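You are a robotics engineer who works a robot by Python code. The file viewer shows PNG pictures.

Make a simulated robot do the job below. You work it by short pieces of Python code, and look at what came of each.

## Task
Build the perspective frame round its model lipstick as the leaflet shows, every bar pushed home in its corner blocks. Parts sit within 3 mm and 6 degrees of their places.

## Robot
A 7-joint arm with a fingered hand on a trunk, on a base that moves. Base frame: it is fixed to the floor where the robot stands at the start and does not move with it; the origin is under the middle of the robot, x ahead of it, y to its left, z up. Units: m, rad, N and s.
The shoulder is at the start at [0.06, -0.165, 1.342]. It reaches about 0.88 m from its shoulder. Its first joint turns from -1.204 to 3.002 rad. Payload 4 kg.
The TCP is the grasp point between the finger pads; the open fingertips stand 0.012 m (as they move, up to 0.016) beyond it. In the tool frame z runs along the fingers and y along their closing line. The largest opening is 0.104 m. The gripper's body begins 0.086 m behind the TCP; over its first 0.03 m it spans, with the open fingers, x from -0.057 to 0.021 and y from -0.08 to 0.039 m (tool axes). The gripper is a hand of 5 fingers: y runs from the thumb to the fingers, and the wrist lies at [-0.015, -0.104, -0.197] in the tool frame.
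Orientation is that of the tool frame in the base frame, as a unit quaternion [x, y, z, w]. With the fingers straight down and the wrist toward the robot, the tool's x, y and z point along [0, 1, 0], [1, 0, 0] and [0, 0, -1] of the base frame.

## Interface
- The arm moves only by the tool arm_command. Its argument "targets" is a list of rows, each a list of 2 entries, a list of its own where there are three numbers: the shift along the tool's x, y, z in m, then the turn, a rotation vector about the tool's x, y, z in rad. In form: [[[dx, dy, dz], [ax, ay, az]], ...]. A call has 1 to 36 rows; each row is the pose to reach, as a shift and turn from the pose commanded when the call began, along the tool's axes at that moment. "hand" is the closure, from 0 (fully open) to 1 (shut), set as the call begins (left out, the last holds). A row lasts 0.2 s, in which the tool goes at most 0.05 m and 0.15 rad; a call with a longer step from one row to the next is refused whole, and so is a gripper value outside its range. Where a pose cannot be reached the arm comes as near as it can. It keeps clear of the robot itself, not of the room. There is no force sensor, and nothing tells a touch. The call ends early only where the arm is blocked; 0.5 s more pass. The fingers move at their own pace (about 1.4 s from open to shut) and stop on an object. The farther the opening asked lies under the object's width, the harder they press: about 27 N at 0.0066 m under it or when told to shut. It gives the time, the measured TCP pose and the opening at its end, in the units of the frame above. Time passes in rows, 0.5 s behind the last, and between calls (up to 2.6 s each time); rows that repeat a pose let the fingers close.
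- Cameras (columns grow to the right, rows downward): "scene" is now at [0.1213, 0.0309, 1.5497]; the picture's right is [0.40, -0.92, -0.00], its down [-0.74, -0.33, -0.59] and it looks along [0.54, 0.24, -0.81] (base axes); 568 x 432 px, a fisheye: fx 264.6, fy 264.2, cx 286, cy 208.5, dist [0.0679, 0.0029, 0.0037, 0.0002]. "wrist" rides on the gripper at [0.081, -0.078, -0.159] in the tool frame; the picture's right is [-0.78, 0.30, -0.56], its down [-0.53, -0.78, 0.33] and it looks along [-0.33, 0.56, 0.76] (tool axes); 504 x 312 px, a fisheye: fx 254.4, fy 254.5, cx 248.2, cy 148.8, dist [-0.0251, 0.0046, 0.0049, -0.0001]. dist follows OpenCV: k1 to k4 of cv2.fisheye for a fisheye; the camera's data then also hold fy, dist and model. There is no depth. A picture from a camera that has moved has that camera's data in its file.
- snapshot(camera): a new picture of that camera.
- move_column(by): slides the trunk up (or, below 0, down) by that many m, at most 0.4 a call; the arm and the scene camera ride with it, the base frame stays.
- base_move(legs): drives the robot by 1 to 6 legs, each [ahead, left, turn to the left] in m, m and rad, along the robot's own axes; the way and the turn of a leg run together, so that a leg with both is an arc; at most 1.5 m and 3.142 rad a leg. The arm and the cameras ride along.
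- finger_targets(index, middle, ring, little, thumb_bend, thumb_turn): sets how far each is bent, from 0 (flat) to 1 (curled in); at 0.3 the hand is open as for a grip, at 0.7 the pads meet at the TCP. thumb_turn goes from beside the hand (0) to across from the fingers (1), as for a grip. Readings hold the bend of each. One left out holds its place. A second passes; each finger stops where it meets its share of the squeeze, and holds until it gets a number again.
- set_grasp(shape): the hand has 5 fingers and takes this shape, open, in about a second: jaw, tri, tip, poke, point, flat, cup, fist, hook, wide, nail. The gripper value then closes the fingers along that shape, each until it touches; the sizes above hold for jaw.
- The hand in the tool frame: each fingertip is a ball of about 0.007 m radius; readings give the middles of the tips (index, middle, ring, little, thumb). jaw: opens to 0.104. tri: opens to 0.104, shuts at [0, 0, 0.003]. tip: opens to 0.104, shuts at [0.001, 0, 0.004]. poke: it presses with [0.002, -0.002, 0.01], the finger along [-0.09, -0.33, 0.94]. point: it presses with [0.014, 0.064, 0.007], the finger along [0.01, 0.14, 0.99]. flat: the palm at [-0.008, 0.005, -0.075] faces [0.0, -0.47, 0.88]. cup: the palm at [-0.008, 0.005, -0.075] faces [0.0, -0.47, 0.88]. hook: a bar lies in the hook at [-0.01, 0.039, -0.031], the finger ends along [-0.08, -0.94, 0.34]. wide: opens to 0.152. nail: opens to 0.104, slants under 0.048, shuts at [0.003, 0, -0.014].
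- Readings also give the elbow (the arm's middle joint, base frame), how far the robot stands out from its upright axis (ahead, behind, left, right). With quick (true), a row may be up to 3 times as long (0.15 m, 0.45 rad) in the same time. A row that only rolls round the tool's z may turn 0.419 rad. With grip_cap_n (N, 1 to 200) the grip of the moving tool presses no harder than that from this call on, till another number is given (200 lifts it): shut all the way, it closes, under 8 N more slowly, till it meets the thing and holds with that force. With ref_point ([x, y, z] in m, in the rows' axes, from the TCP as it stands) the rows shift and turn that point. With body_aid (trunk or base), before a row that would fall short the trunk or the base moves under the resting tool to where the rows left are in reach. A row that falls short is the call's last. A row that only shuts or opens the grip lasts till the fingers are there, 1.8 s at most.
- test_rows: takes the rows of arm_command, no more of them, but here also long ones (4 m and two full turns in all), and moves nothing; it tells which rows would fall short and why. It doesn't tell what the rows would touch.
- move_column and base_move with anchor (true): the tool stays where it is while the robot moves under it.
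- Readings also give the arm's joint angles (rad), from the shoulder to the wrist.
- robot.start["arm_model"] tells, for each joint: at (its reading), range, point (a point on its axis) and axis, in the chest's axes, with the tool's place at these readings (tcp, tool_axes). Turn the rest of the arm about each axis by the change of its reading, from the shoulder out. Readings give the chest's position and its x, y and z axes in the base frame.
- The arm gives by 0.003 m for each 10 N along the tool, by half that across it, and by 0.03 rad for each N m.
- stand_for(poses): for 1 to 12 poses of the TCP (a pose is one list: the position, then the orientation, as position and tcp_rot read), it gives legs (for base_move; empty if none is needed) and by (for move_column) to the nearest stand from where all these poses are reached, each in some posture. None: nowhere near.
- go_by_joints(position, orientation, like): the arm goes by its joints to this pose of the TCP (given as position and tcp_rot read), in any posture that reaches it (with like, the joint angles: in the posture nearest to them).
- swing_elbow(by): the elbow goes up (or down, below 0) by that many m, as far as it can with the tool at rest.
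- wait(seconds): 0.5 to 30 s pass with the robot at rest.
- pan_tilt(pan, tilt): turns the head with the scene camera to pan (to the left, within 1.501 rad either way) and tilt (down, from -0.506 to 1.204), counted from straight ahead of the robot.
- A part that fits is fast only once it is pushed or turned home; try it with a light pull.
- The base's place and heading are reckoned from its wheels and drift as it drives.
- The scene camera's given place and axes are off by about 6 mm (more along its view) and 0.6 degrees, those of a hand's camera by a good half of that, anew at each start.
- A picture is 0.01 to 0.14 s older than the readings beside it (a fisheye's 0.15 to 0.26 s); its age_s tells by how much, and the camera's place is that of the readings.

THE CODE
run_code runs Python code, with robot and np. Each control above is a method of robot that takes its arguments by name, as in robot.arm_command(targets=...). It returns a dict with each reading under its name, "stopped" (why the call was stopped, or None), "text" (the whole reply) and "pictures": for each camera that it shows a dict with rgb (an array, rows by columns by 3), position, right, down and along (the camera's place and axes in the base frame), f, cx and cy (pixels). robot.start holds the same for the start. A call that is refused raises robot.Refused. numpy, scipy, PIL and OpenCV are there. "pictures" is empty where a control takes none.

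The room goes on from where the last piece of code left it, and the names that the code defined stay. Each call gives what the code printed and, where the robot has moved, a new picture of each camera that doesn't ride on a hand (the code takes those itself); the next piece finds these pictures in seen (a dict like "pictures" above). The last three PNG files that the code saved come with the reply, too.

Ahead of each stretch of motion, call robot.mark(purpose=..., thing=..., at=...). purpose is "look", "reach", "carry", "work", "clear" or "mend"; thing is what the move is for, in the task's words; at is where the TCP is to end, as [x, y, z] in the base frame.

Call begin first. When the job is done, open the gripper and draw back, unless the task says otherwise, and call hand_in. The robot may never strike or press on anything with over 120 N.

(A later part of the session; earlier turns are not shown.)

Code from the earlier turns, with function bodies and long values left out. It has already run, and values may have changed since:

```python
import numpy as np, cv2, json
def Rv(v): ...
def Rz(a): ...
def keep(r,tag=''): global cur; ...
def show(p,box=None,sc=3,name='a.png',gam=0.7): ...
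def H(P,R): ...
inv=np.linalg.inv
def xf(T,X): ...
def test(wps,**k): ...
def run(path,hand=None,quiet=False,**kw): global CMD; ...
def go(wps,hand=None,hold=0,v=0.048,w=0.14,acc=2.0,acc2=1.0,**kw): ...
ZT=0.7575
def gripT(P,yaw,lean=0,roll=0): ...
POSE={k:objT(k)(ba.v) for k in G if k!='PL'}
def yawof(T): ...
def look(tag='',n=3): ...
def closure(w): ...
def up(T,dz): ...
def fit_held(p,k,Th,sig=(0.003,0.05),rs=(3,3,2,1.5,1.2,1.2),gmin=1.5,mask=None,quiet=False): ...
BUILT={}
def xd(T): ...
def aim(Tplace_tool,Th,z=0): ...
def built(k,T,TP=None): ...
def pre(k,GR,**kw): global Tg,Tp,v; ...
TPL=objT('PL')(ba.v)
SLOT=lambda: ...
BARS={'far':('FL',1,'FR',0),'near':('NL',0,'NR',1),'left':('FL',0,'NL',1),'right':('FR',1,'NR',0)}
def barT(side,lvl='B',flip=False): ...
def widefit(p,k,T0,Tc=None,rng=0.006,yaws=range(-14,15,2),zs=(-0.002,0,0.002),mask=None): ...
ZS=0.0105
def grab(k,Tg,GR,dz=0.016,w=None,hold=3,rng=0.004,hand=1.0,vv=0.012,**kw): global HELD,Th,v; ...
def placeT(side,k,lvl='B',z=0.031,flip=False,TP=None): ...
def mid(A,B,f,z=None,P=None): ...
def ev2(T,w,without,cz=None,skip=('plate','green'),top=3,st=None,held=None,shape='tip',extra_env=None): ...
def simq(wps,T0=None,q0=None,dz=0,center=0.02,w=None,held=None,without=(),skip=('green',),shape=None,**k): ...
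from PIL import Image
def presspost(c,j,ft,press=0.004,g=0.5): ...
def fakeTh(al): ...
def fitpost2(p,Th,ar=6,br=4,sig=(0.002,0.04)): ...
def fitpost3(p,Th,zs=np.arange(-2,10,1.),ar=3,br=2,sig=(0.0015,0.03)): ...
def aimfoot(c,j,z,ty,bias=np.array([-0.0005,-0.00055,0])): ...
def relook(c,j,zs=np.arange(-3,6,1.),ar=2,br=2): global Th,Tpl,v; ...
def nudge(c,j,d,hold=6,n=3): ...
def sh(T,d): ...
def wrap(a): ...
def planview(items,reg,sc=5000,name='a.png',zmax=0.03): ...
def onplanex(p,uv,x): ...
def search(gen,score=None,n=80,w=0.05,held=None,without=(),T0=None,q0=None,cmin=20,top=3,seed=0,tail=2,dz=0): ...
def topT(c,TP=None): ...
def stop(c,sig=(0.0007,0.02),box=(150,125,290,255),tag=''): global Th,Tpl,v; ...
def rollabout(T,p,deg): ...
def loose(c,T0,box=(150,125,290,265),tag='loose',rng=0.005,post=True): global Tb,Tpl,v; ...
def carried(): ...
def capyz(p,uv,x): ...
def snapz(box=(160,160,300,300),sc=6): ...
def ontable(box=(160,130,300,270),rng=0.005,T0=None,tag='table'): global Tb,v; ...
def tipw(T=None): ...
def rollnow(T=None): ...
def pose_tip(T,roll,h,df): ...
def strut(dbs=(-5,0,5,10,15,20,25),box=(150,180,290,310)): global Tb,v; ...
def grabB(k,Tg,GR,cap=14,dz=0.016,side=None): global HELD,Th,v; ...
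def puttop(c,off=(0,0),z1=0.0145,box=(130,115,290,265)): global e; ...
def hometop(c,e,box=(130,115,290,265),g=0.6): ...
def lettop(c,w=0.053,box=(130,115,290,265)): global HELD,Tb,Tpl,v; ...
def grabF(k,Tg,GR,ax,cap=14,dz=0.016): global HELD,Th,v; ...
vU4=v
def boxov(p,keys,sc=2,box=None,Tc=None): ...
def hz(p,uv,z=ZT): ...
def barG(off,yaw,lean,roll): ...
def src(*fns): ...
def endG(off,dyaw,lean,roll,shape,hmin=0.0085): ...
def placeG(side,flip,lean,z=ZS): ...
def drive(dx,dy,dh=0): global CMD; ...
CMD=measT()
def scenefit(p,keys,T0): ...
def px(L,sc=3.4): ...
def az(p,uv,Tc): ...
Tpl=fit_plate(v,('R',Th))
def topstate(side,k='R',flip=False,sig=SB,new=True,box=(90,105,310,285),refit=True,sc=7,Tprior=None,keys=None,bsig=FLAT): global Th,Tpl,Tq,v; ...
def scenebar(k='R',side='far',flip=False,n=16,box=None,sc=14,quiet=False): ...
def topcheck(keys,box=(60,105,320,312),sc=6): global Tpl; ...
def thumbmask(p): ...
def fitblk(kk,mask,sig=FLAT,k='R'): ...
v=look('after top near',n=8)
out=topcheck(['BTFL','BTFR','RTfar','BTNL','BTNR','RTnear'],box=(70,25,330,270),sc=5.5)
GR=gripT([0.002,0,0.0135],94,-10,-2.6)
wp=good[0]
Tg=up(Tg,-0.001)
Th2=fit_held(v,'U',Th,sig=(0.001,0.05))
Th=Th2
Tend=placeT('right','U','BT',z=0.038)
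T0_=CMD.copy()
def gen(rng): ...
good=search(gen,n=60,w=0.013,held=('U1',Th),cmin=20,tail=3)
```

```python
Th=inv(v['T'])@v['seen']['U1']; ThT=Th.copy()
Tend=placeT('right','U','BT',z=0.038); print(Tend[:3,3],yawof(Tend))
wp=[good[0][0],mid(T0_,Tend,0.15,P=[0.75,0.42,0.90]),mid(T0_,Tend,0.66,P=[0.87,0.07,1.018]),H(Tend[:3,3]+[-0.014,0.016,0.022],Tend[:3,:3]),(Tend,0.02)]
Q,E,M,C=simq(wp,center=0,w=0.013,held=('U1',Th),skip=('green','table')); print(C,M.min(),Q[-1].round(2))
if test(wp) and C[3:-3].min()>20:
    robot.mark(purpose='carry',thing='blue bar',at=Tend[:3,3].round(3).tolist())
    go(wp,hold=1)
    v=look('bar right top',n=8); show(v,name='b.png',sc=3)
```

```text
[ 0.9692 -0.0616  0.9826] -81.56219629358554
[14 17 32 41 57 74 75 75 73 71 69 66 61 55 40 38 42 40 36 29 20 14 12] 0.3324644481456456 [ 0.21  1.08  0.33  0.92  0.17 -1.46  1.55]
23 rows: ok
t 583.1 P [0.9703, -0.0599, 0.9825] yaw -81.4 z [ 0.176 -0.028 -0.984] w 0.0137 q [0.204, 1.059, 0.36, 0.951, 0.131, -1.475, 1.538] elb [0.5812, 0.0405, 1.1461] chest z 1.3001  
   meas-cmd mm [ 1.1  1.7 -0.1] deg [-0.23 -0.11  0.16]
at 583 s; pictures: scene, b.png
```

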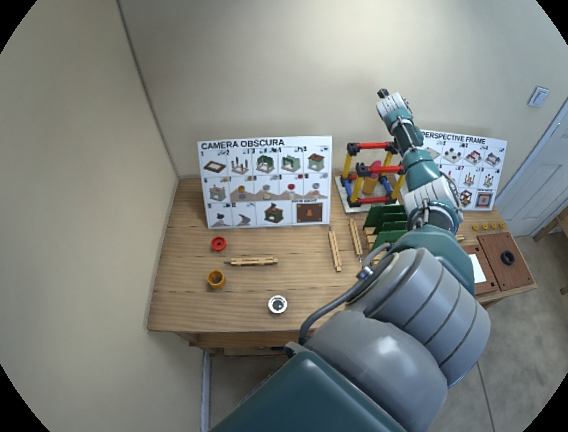

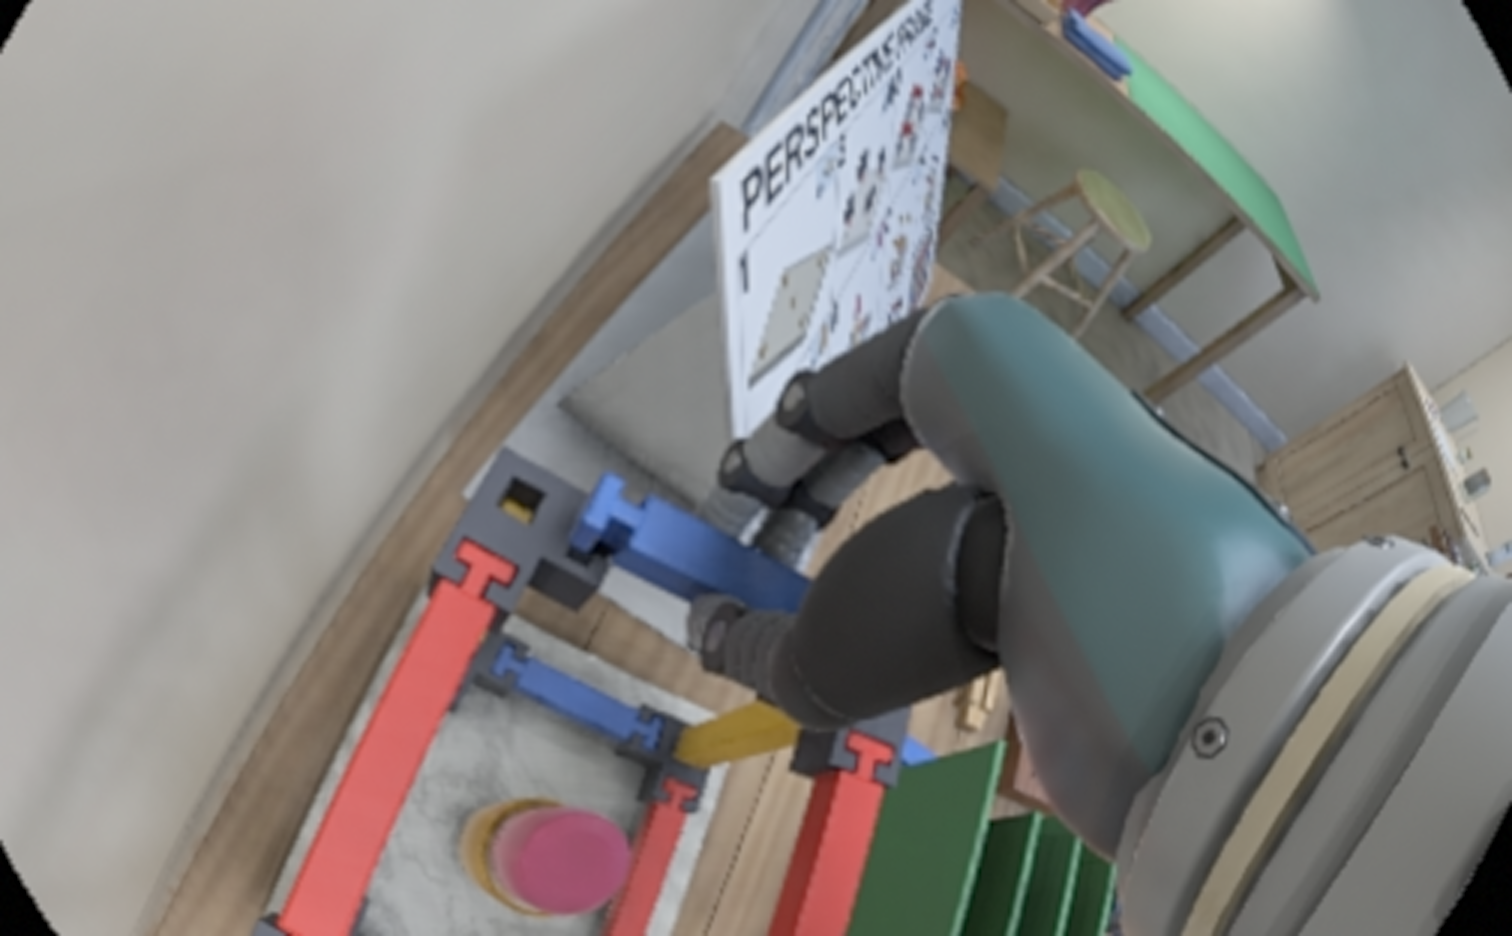

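```python
T0_=widefit(v,'U',Th,yaws=range(-4,5,2),zs=(-0.001,0,0.001),rng=0.003)
Th=fit_held(v,'U',T0_,sig=([0.002,0.002,0.001],[0.04,0.015,0.04])); print(xd(inv(ThT)@Th))
TILT=([0.0012,0.0012,0.0002],[0.03,0.03,0.03])
BXR=(125,135,320,290)
e=topstate('right','U',new=False,sig=([0.002,0.002,0.001],[0.03,0.01,0.04]),bsig=TILT,box=BXR,sc=8)
for kk,Tb in v['blk'].items(): print(kk,xd(Tb),'slot',(xf(Tb,np.array([[SLOT(),0,0.0255],[0,SLOT(),0.0255]]))*1000).round(2).tolist())
```

```text
[[ 5.0988  0.     -0.001   0.0005  0.    ]
 [ 5.0055  2.     -0.001   0.0005  0.0005]
 [ 4.9991  0.      0.      0.0005 -0.0005]
 [ 4.9128  2.      0.      0.0005  0.    ]]
U in hand moved mm [ 0.6  0.3 -0.4] deg [ 0.4  -0.93  0.07] sd [0.18 0.38 0.71] [0.56 0.6  0.36] [(124, 129, 0.11)]
[ 1.08  0.29 -1.4   0.4  -0.93  0.07]
U in hand moved mm [ 0.1  0.1 -0.1] deg [-0.01 -0.36 -0.18] sd [0.14 0.38 0.71] [0.55 0.46 0.31] [(123, 127, 0.1)]
group mm [0.01 0.09 0.28] deg [0.03 0.03 0.03] sd [0.05 0.07 0.13] [(211, 214, 0.19), (46, 57, 0.36), (278, 279, 0.25), (127, 127, 0.14)]
frame vs map [-0.46  0.31  1.82  0.03 -0.22  0.09]
BTFR vs BUILT [ 0.12 -0.37 -0.08 -0.95 -0.32  0.42] sd [0.15 0.19 0.18] [0.42 0.28 0.21] [(213, 215, 0.15)]
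BTNR vs BUILT [-0.25 -0.42  0.01 -0.89  1.14  1.3 ] sd [0.37 0.29 0.2 ] [0.56 0.68 0.71] [(50, 58, 0.18)]
>> bar in its place frame [-1.6  -0.27 34.27  0.63 -1.42 -0.05] ends [[-1.6, -0.2, 33.3], [-1.6, -0.3, 35.2]]
BTFR [ 61.51 -80.72 155.07  -1.19  -0.58  90.01] slot [[61.0, -59.49, 180.43], [39.95, -80.56, 180.15]]
BTNR [-59.84 -80.76 155.51  -0.89   1.15   0.73] slot [[-38.28, -80.1, 180.58], [-59.61, -59.3, 180.68]]
at 583 s; pictures: a.png
```

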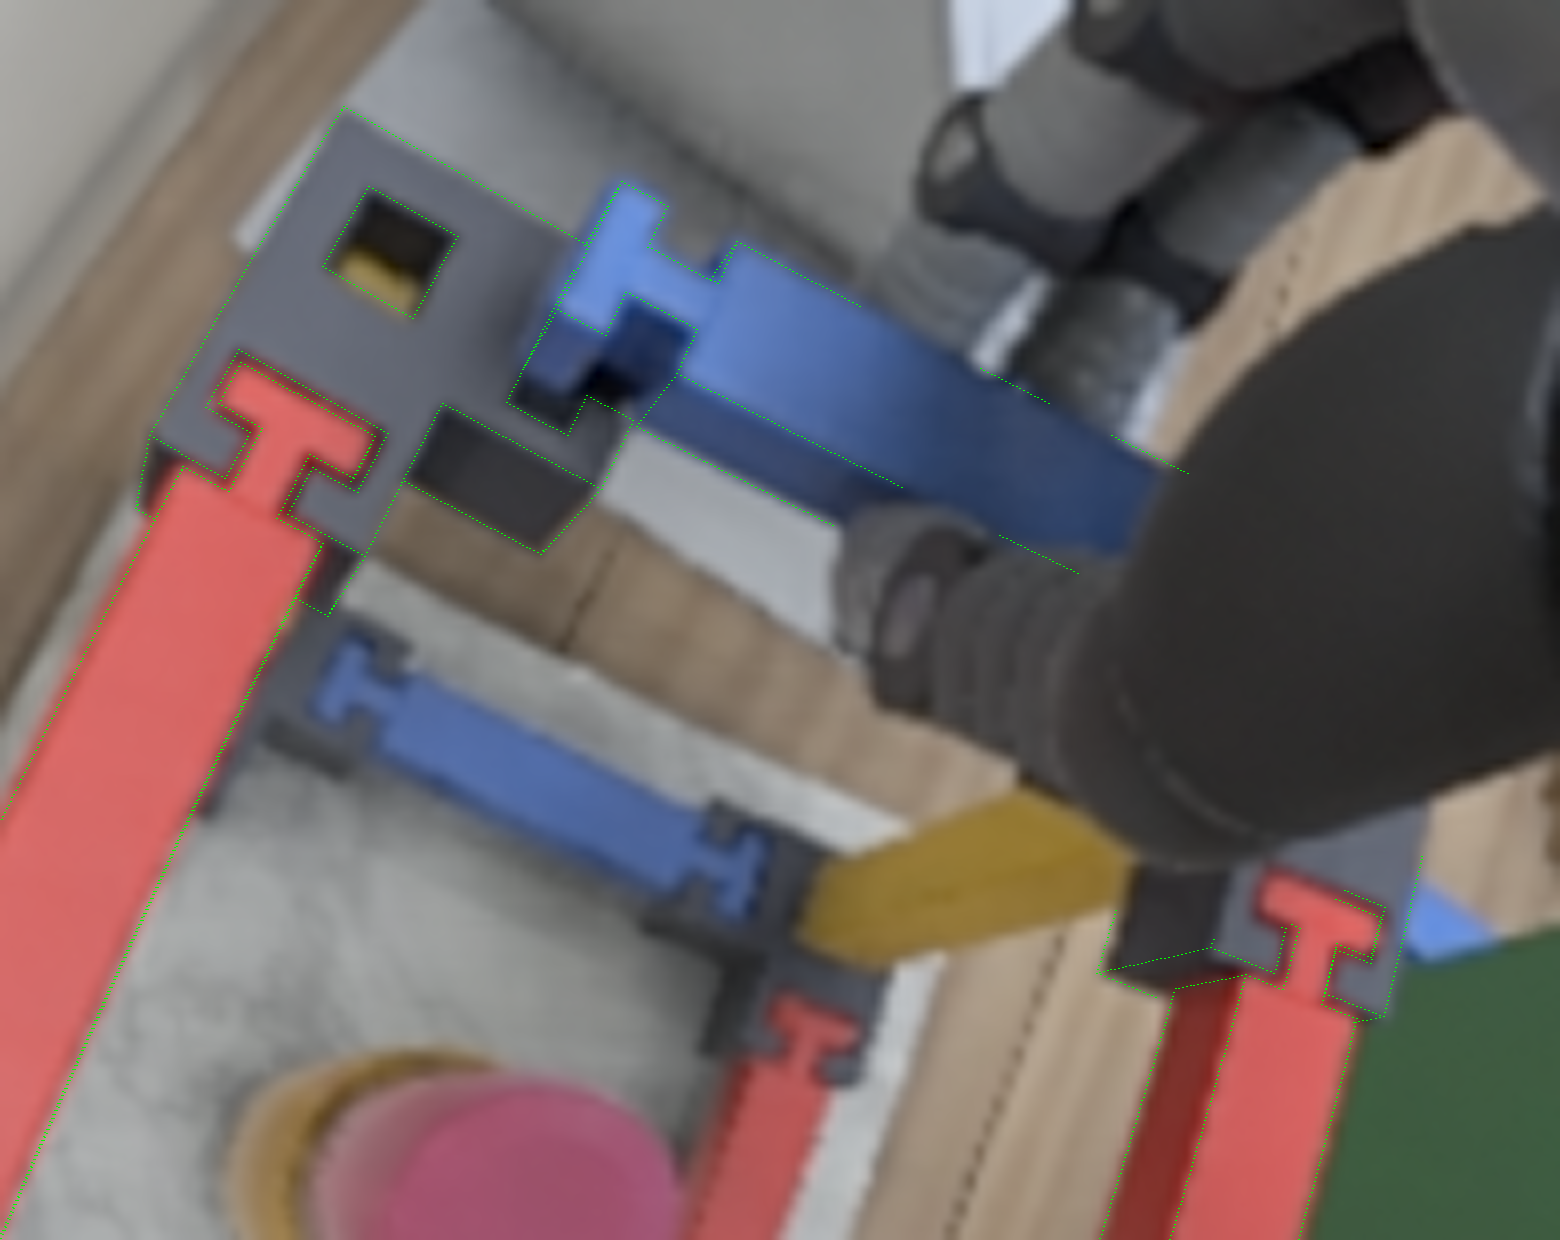

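```python
for kk,Tb in v['blk'].items(): built(kk,Tb)
def barT(side,lvl='B',flip=False):
    a,ia,b,ib=BARS[side]; hz_=np.array([0,0,0.0255]); A=xf(BUILT[lvl+a],np.eye(3)[ia:ia+1]*SLOT()+hz_)[0]; Bq=xf(BUILT[lvl+b],np.eye(3)[ib:ib+1]*SLOT()+hz_)[0]
    x=(Bq-A)/np.linalg.norm(Bq-A); z=BUILT[lvl+a][:3,2]+BUILT[lvl+b][:3,2]; z-=x*(x@z); z/=np.linalg.norm(z)
    T=H((A+Bq)/2-z*0.0255,np.stack([x,np.cross(z,x),z],1)); return T@H([0,0,0],Rz(180)) if flip else T
Tq=Tpl@barT('right','BT'); print(xd(inv(Tq)@Th))
Ta=Tq@H([0,0,0],Rv([0,np.radians(-0.3),0]))
go([(aim(Ta,Th,0.0278),0.003)],w=0.015,acc=0.5,acc2=0.5,hold=1)
e=topstate('right','U',box=BXR,sc=8,sig=([0.001,0.001,0.0006],[0.012,0.008,0.03])); print(cur['fingertips'])
```

```text
[-1.67 -0.09 34.69  0.34 -1.4   0.19]
t 584.6 P [0.9676, -0.0632, 0.9758] yaw -81.7 z [ 0.189 -0.02  -0.982] w 0.0127 q [0.169, 1.045, 0.391, 0.967, 0.133, -1.461, 1.557] elb [0.5747, 0.0386, 1.1434] chest z 1.3001  
   meas-cmd mm [ 0.2 -1.2  0.1] deg [-0.16  0.17  0.06]
U in hand moved mm [-0.5 -0.4  0.1] deg [ 0.22 -0.01 -0.99] sd [0.11 0.28 0.51] [0.45 0.38 0.28] [(132, 137, 0.12)]
group mm [0.08 0.25 0.66] deg [ 0.02  0.05 -0.02] sd [0.05 0.06 0.12] [(225, 230, 0.23), (48, 51, 0.28), (286, 287, 0.38), (131, 131, 0.15)]
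frame vs map [-1.44 -1.69  1.98 -0.02  0.07  0.14]
BTFR vs BUILT [ 0.04  0.12 -0.03  0.01  0.03  0.13] sd [0.08 0.08 0.1 ] [0.11 0.11 0.18] [(228, 231, 0.23)]
BTNR vs BUILT [-0.01 -0.13  0.   -0.01  0.01  0.2 ] sd [0.26 0.12 0.1 ] [0.11 0.11 0.57] [(48, 51, 0.27)]
>> bar in its place frame [ 0.81 -0.58 27.82  0.05 -0.25 -1.16] ends [[0.8, 0.2, 27.6], [0.8, -1.4, 28.0]]
[[0.0087, 0.0131, 0.0032], [-0.0081, 0.0134, 0.0046], [-0.0247, -0.006, -0.0615], [-0.0361, -0.0069, -0.0673], [0.0007, -0.0149, 0.0027]]
at 585 s; pictures: scene, a.png
```

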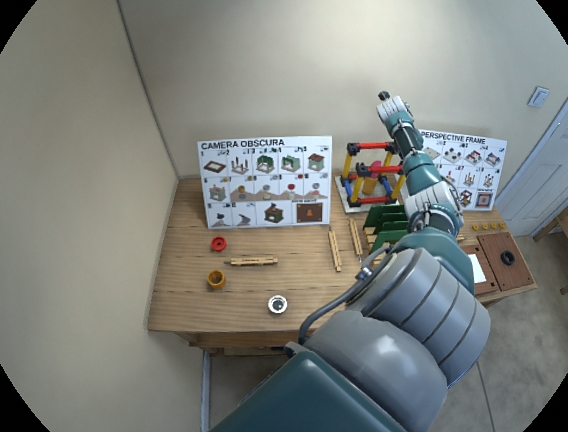

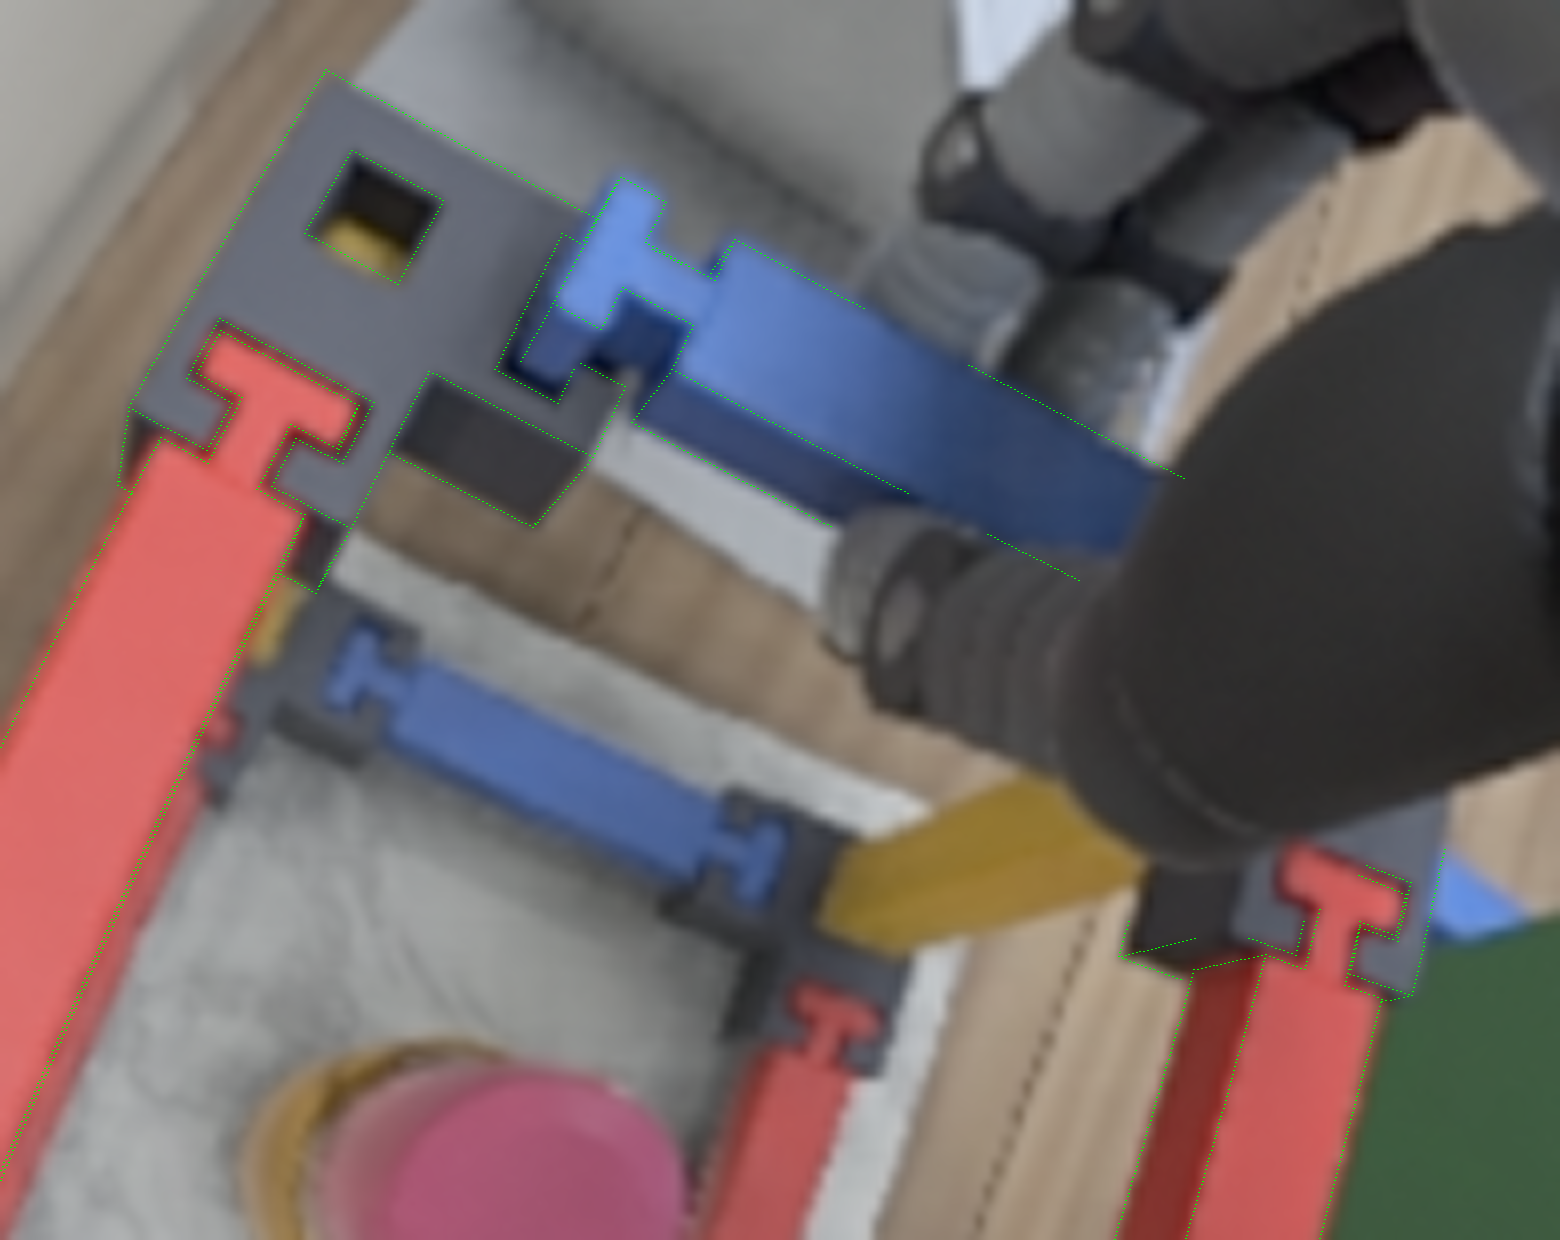

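```python
Ta=Tq@H([0.0001,0,0],Rv([0,np.radians(-0.25),np.radians(-0.1)]))
go([(aim(Ta,Th,0.0268),0.002)],w=0.012,acc=0.5,acc2=0.5,hold=1)
e=topstate('right','U',box=BXR,sc=8); print(cur['fingertips'])
```

```text
t 585.9 P [0.9679, -0.0622, 0.9751] yaw -81.0 z [ 0.189 -0.017 -0.982] w 0.0125 q [0.164, 1.045, 0.394, 0.967, 0.138, -1.45, 1.545] elb [0.5746, 0.0381, 1.1402] chest z 1.3001  
   meas-cmd mm [-0.4  0.3  0.4] deg [-0.16  0.16 -0.29]
U in hand moved mm [ 0.3 -0.3 -0. ] deg [ 0.23 -0.22  1.59] sd [0.12 0.28 0.51] [0.45 0.39 0.29] [(129, 130, 0.17)]
group mm [0.02 0.22 0.64] deg [ 0.02  0.06 -0.01] sd [0.05 0.06 0.12] [(227, 233, 0.24), (49, 57, 0.33), (291, 291, 0.34), (132, 132, 0.15)]
frame vs map [-0.9  -1.31  1.93  0.01 -0.03 -0.02]
BTFR vs BUILT [ 0.11  0.07 -0.02  0.02  0.05  0.32] sd [0.09 0.08 0.1 ] [0.11 0.11 0.18] [(230, 233, 0.22)]
BTNR vs BUILT [ 0.18 -0.17  0.    0.    0.01  0.64] sd [0.25 0.12 0.1 ] [0.11 0.11 0.55] [(49, 56, 0.22)]
>> bar in its place frame [ 0.62 -0.31 26.67  0.24 -0.64  1.33] ends [[0.6, -1.2, 26.2], [0.6, 0.6, 27.1]]
[[0.0091, 0.0127, 0.0044], [-0.0091, 0.0119, 0.0036], [-0.0251, -0.0047, -0.0637], [-0.0359, -0.0061, -0.067], [0.0003, -0.0148, 0.0023]]
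at 586 s; pictures: scene, a.png
```

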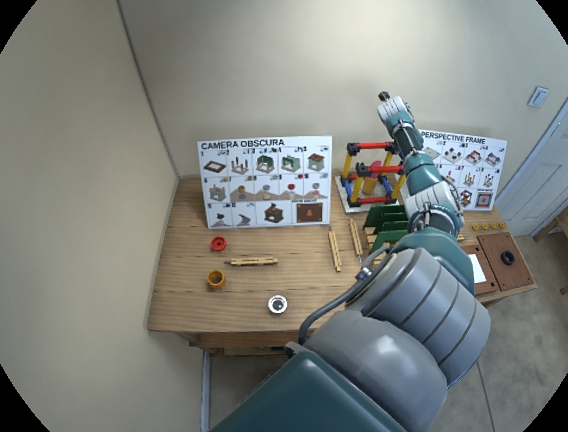

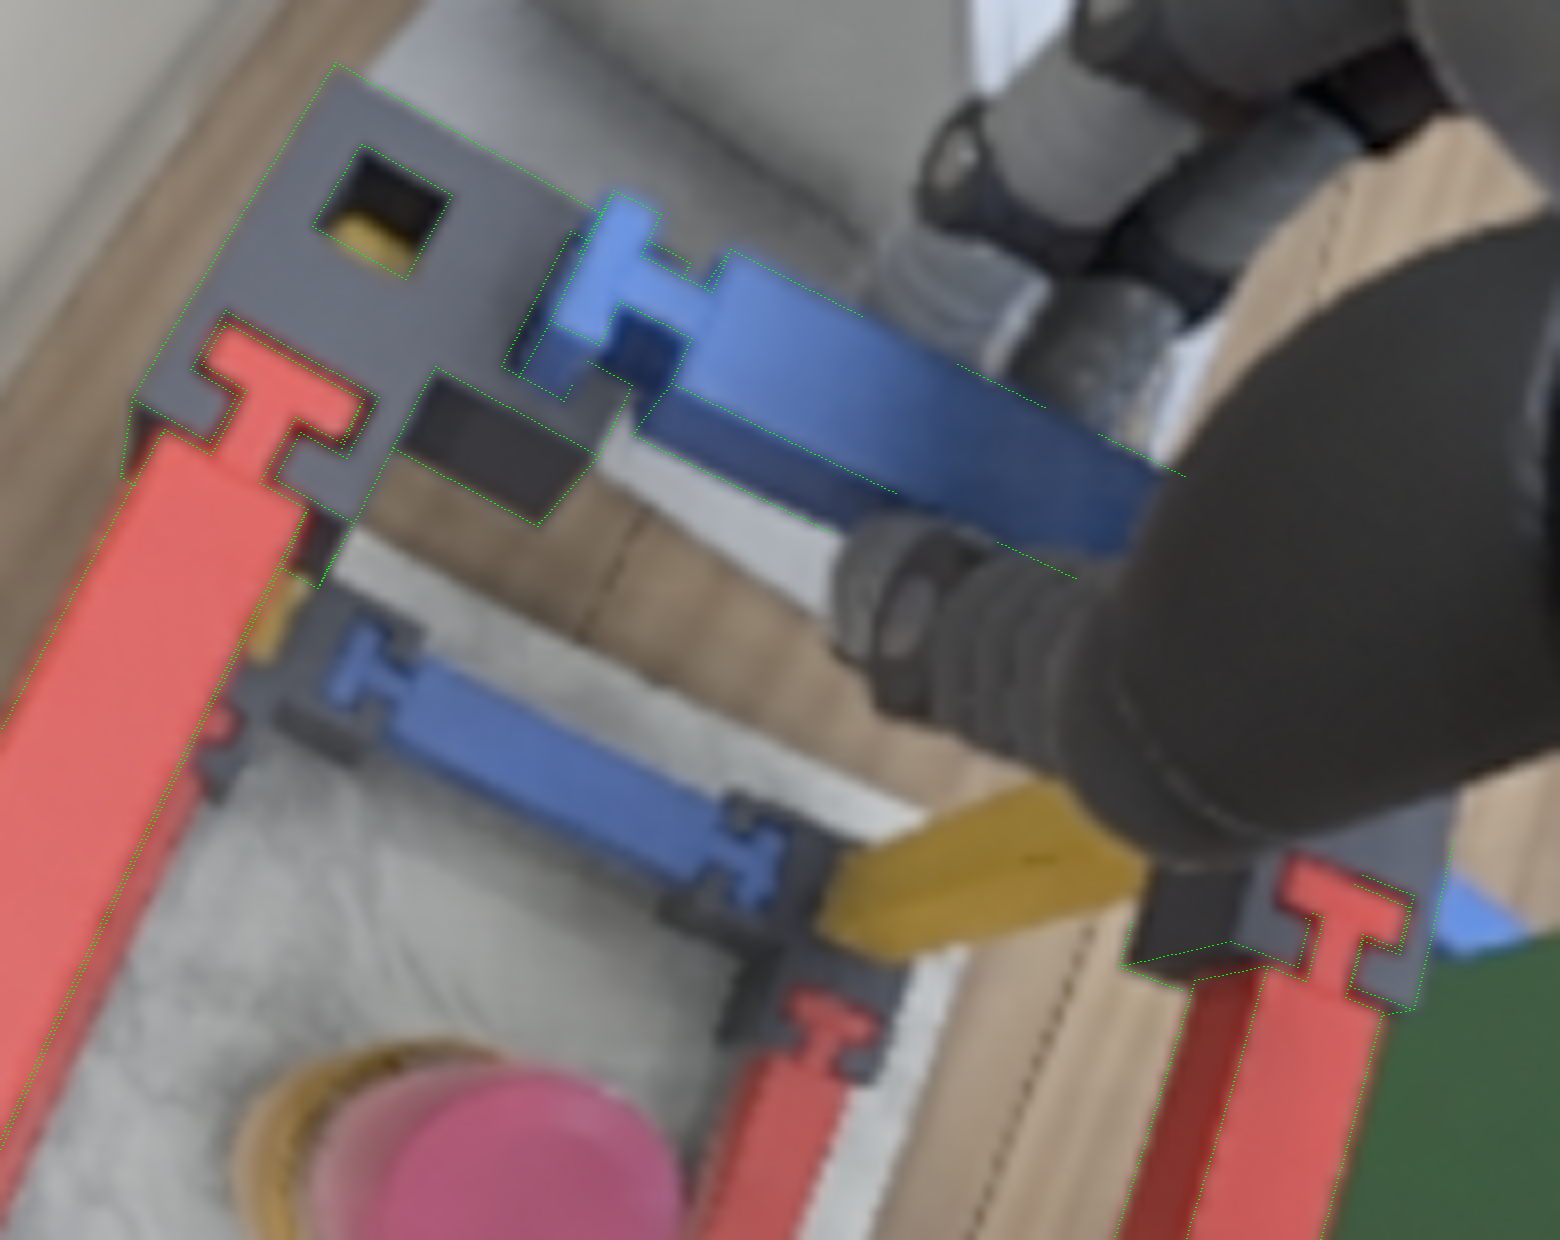

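```python
Ta=Tq@H([0.0,-0.0001,0],Rv([np.radians(0.1),np.radians(-0.4),np.radians(0.6)]))
path=[aim(Ta,Th,0.0264),aim(Ta,Th,0.026)]+[aim(Ta,Th,z) for z in(0.0248,0.0236,0.0229,0.0229)]
run(path)
e=topstate('right','U',box=BXR,sc=8); print(cur['fingertips'])
```

```text
t 587.6 P [0.9701, -0.0626, 0.9698] yaw -81.5 z [ 0.195 -0.017 -0.981] w 0.0118 q [0.171, 1.04, 0.387, 0.958, 0.129, -1.443, 1.559] elb [0.5763, 0.0384, 1.1431] chest z 1.3001  
   meas-cmd mm [ 1.   0.1 -1.1] deg [-0.26  0.04 -0.01]
U in hand moved mm [0.1 0.3 0.3] deg [-0.46 -0.15 -0.77] sd [0.11 0.28 0.51] [0.45 0.38 0.28] [(130, 131, 0.13)]
group mm [0.12 0.15 0.46] deg [-0.01 -0.01  0.07] sd [0.05 0.07 0.12] [(226, 238, 0.29), (59, 60, 0.43), (288, 288, 0.23), (129, 135, 0.27)]
frame vs map [-0.01 -1.    0.91 -0.15  0.09  0.11]
BTFR vs BUILT [-0.05  0.06  0.01  0.01  0.09  0.24] sd [0.09 0.08 0.1 ] [0.11 0.11 0.18] [(227, 237, 0.3)]
BTNR vs BUILT [-0.02 -0.05 -0.   -0.01  0.   -0.89] sd [0.27 0.14 0.1 ] [0.11 0.11 0.6 ] [(58, 58, 0.37)]
>> bar in its place frame [ 0.35  0.11 23.64 -0.36 -0.24 -0.08] ends [[0.3, 0.2, 23.5], [0.3, 0.1, 23.8]]
[[0.0079, 0.013, 0.0045], [-0.0089, 0.0137, 0.0033], [-0.0253, -0.0053, -0.0642], [-0.0374, -0.0065, -0.0695], [0.001, -0.0131, 0.0031]]
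at 588 s; pictures: scene, a.png
```

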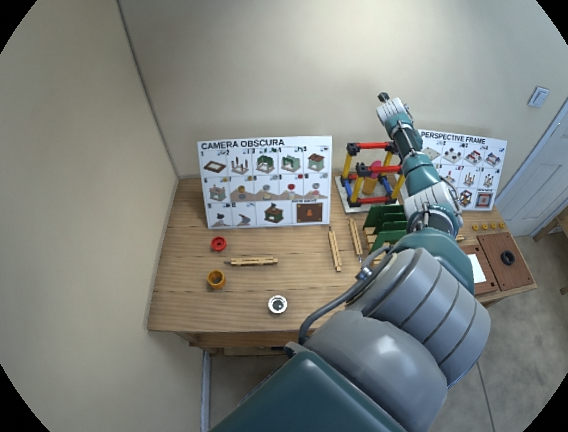

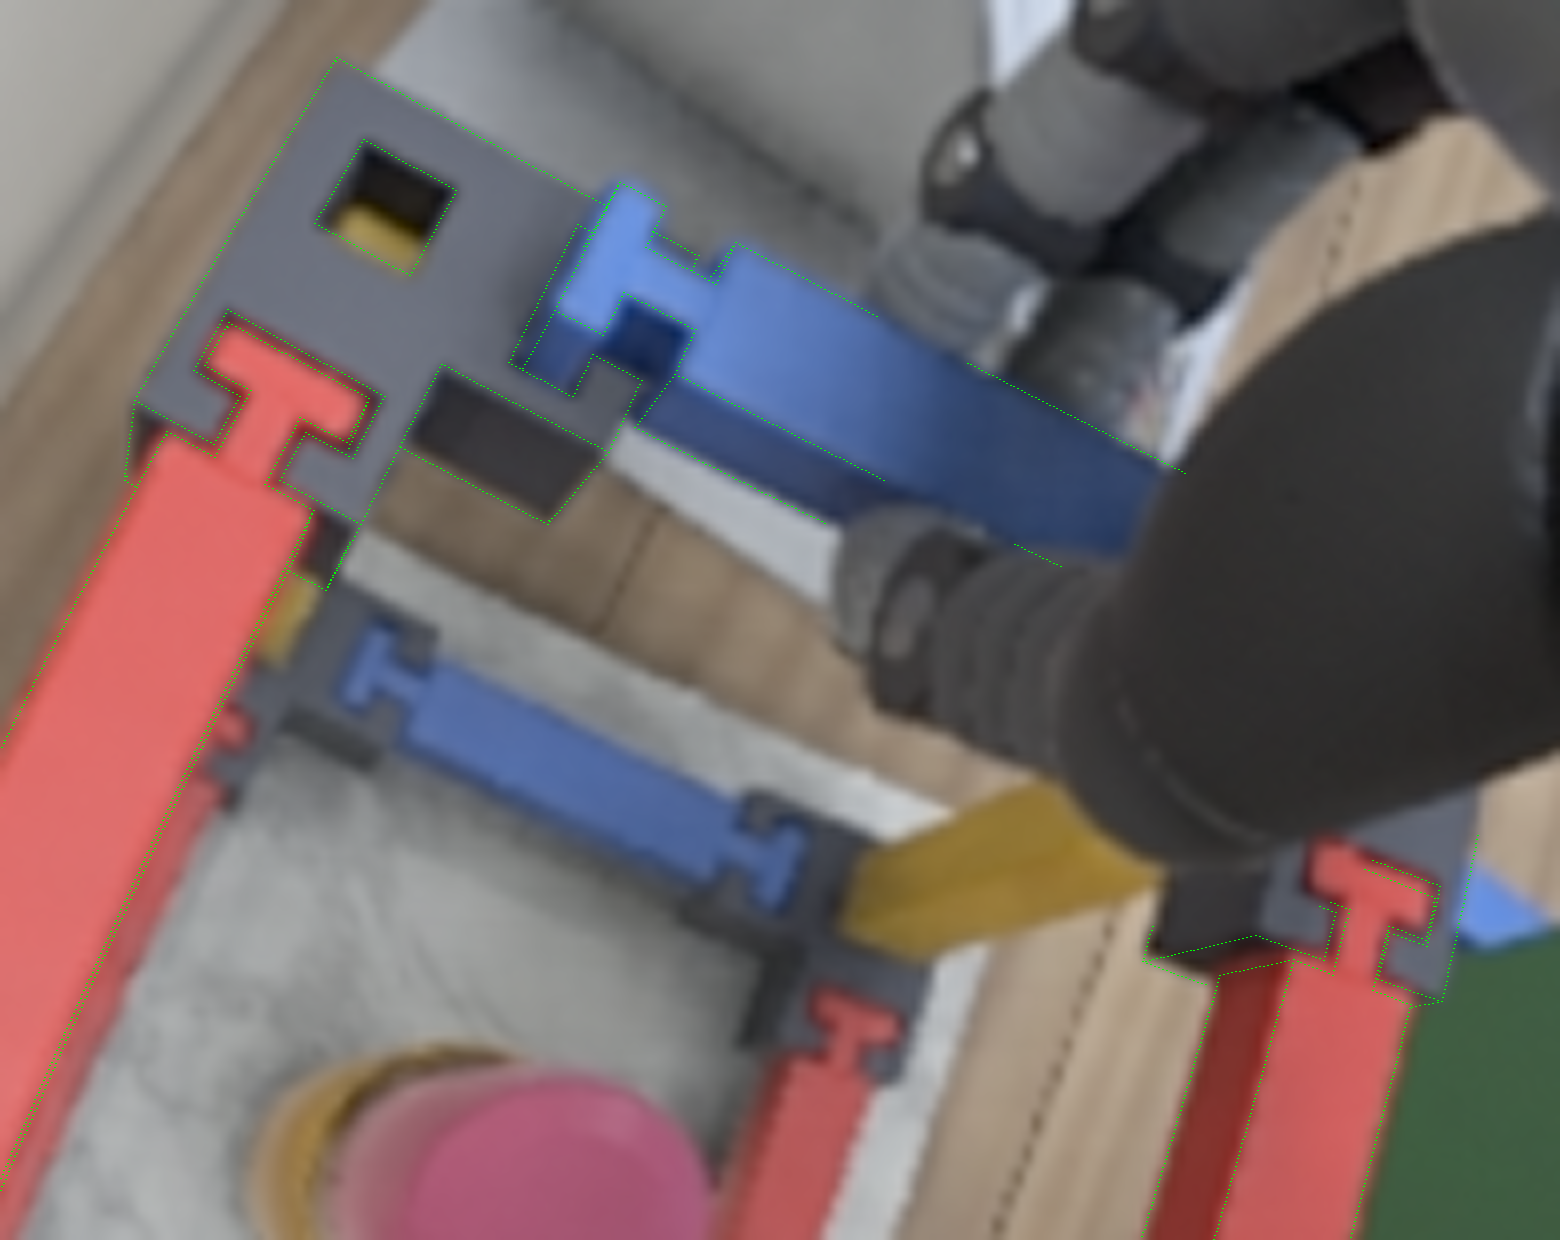

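```python
robot.mark(purpose='work',thing='blue bar',at=[0.969,-0.0626,0.956])
Ta=Tq@H([0.5*e[0]/1000,0.5*e[1]/1000,0],Rv([np.radians(-0.1),np.radians(-0.2),0]))
go([(aim(Ta,Th,0.017),0.004),(aim(Ta,Th,ZS-0.0015),0.003)],w=0.02,acc=1,acc2=0.5,hold=1)
e=topstate('right','U',box=BXR,sc=8); print(cur['fingertips'])
```

```text
t 589.5 P [0.9704, -0.0614, 0.9567] yaw -81.5 z [ 0.195 -0.017 -0.981] w 0.012 q [0.18, 1.025, 0.377, 0.927, 0.119, -1.41, 1.567] elb [0.5775, 0.0421, 1.135] chest z 1.3001  
   meas-cmd mm [1.2 1.3 0.4] deg [-0.02  0.11 -0.09]
U in hand moved mm [-0. -0.  0.] deg [-0.4  -0.16  0.5 ] sd [0.12 0.28 0.51] [0.46 0.39 0.29] [(136, 140, 0.17)]
group mm [ 0.14 -0.03  0.36] deg [ 0.01 -0.    0.14] sd [0.04 0.06 0.11] [(271, 277, 0.25), (61, 62, 0.39), (307, 309, 0.23), (140, 145, 0.34)]
frame vs map [-0.3  -0.19  0.74 -0.03  0.13  0.12]
BTFR vs BUILT [-0.02  0.11  0.04  0.01 -0.05 -0.06] sd [0.08 0.07 0.1 ] [0.11 0.11 0.15] [(273, 277, 0.24)]
BTNR vs BUILT [-0.1   0.03  0.    0.01  0.   -1.29] sd [0.24 0.13 0.1 ] [0.11 0.11 0.57] [(54, 56, 0.32)]
>> bar in its place frame [ 0.15 -0.11 10.48 -0.6  -0.4   0.43] ends [[0.2, -0.4, 10.2], [0.1, 0.2, 10.8]]
[[0.0079, 0.013, 0.0045], [-0.0089, 0.0137, 0.0033], [-0.0253, -0.0064, -0.0631], [-0.0371, -0.0061, -0.068], [0.0005, -0.0148, 0.0023]]
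at 590 s; pictures: scene, a.png
```

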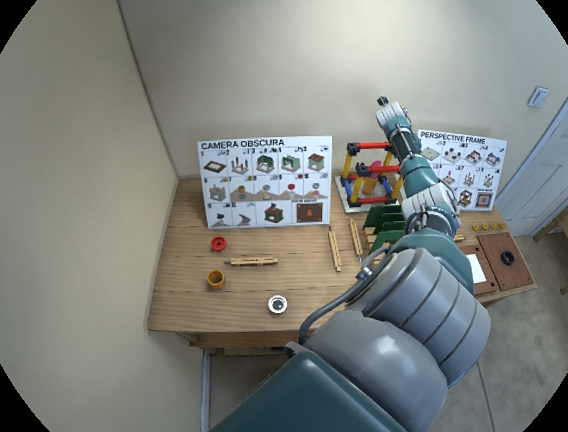

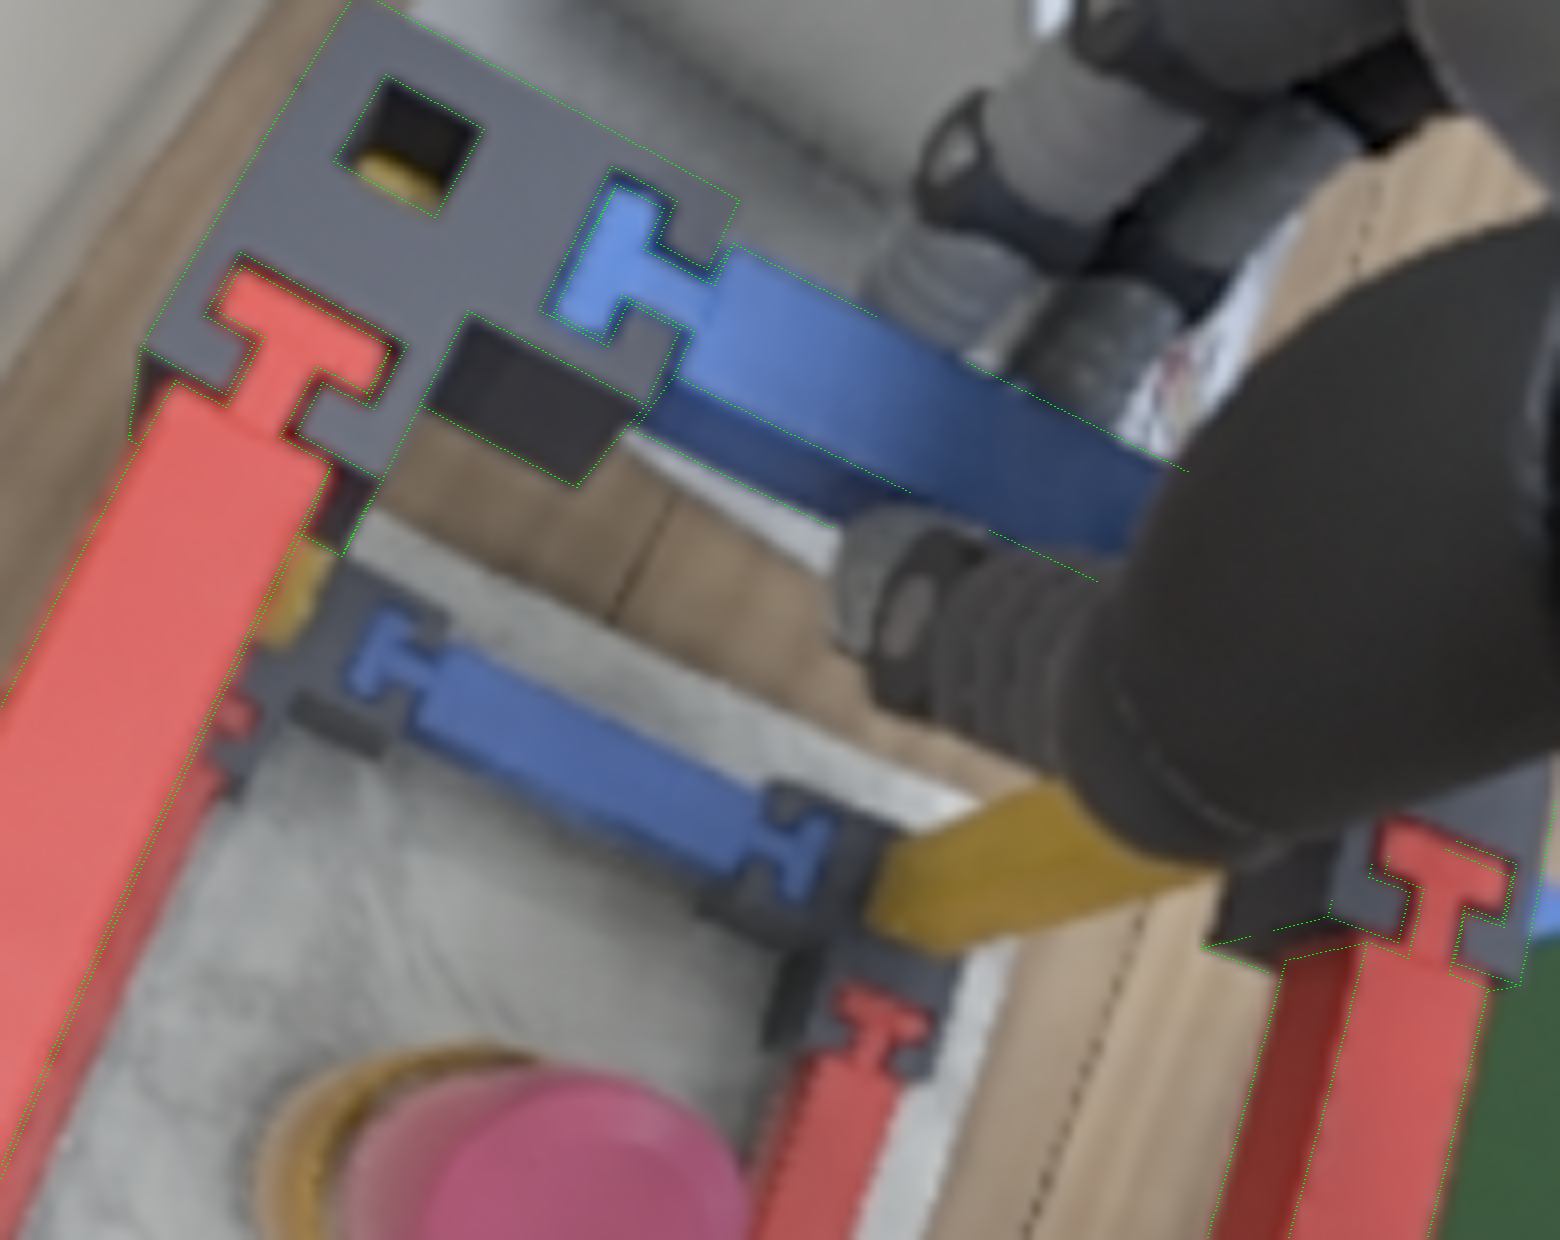

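```python
robot.mark(purpose='clear',thing='blue bar',at=[0.97,-0.0615,0.98])
run([up(CMD,0.0006),up(CMD,0.003),up(CMD,0.011),up(CMD,0.020),up(CMD,0.022),up(CMD,0.022)],hand=closure(0.030))
HELD=None
v=look('after top right',n=8); built('UTright',barT('right','BT')@H([0,0,ZS],np.eye(3)))
out=topcheck(['BTFR','BTNR','UTright','RTfar','RTnear','BTFL'],box=(75,135,325,312),sc=6.5)
Image.fromarray(boxov(vU4,['U4a','rack','pan0','pan1','wp4','PF'],sc=3)).save('b.png')
```

```text
t 592.0 P [0.97, -0.0622, 0.9777] yaw -81.5 z [ 0.195 -0.017 -0.981] w 0.0295 q [0.159, 1.059, 0.38, 0.97, 0.155, -1.457, 1.564] elb [0.5762, 0.0339, 1.1423] chest z 1.2997  
   meas-cmd mm [ 0.8  0.5 -0.6] deg [-0.02  0.11 -0.09]
frame vs map [ 0.02 -0.96  0.91  0.13 -0.08 -0.01]
BTFR vs BUILT [ 0.38  0.2   0.59  0.2  -0.55  0.01] sd [0.21 0.16 0.4 ] [0.34 0.27 0.2 ] [(243, 246, 0.2)]
BTNR vs BUILT [ 0.1  -0.26  0.09  0.02 -1.17  0.54] sd [0.6  0.35 0.85] [0.58 0.88 0.77] [(42, 48, 0.24)]
UTright vs BUILT [ 0.37  0.11 -0.07 -0.18 -0.94  0.08] sd [0.18 0.38 0.78] [0.62 0.67 0.36] [(139, 139, 0.14)]
RTfar vs BUILT [-0.05  0.62  0.23  0.81  0.4  -0.29] sd [0.16 0.1  0.52] [0.45 0.85 0.1 ] [(282, 285, 0.26)]
RTnear vs BUILT [ 0.32  0.01  0.68 -0.   -0.12  0.8 ] sd [0.3  0.45 0.8 ] [0.55 0.84 0.53] [(128, 129, 0.15)]
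BTFL vs BUILT [ 0.07 -0.51  0.05  0.16 -0.56  0.16] sd [0.77 0.42 0.99] [0.65 0.85 1.46] [(9, 9, 0.11)]
at 592 s; pictures: scene, a.png, b.png
```

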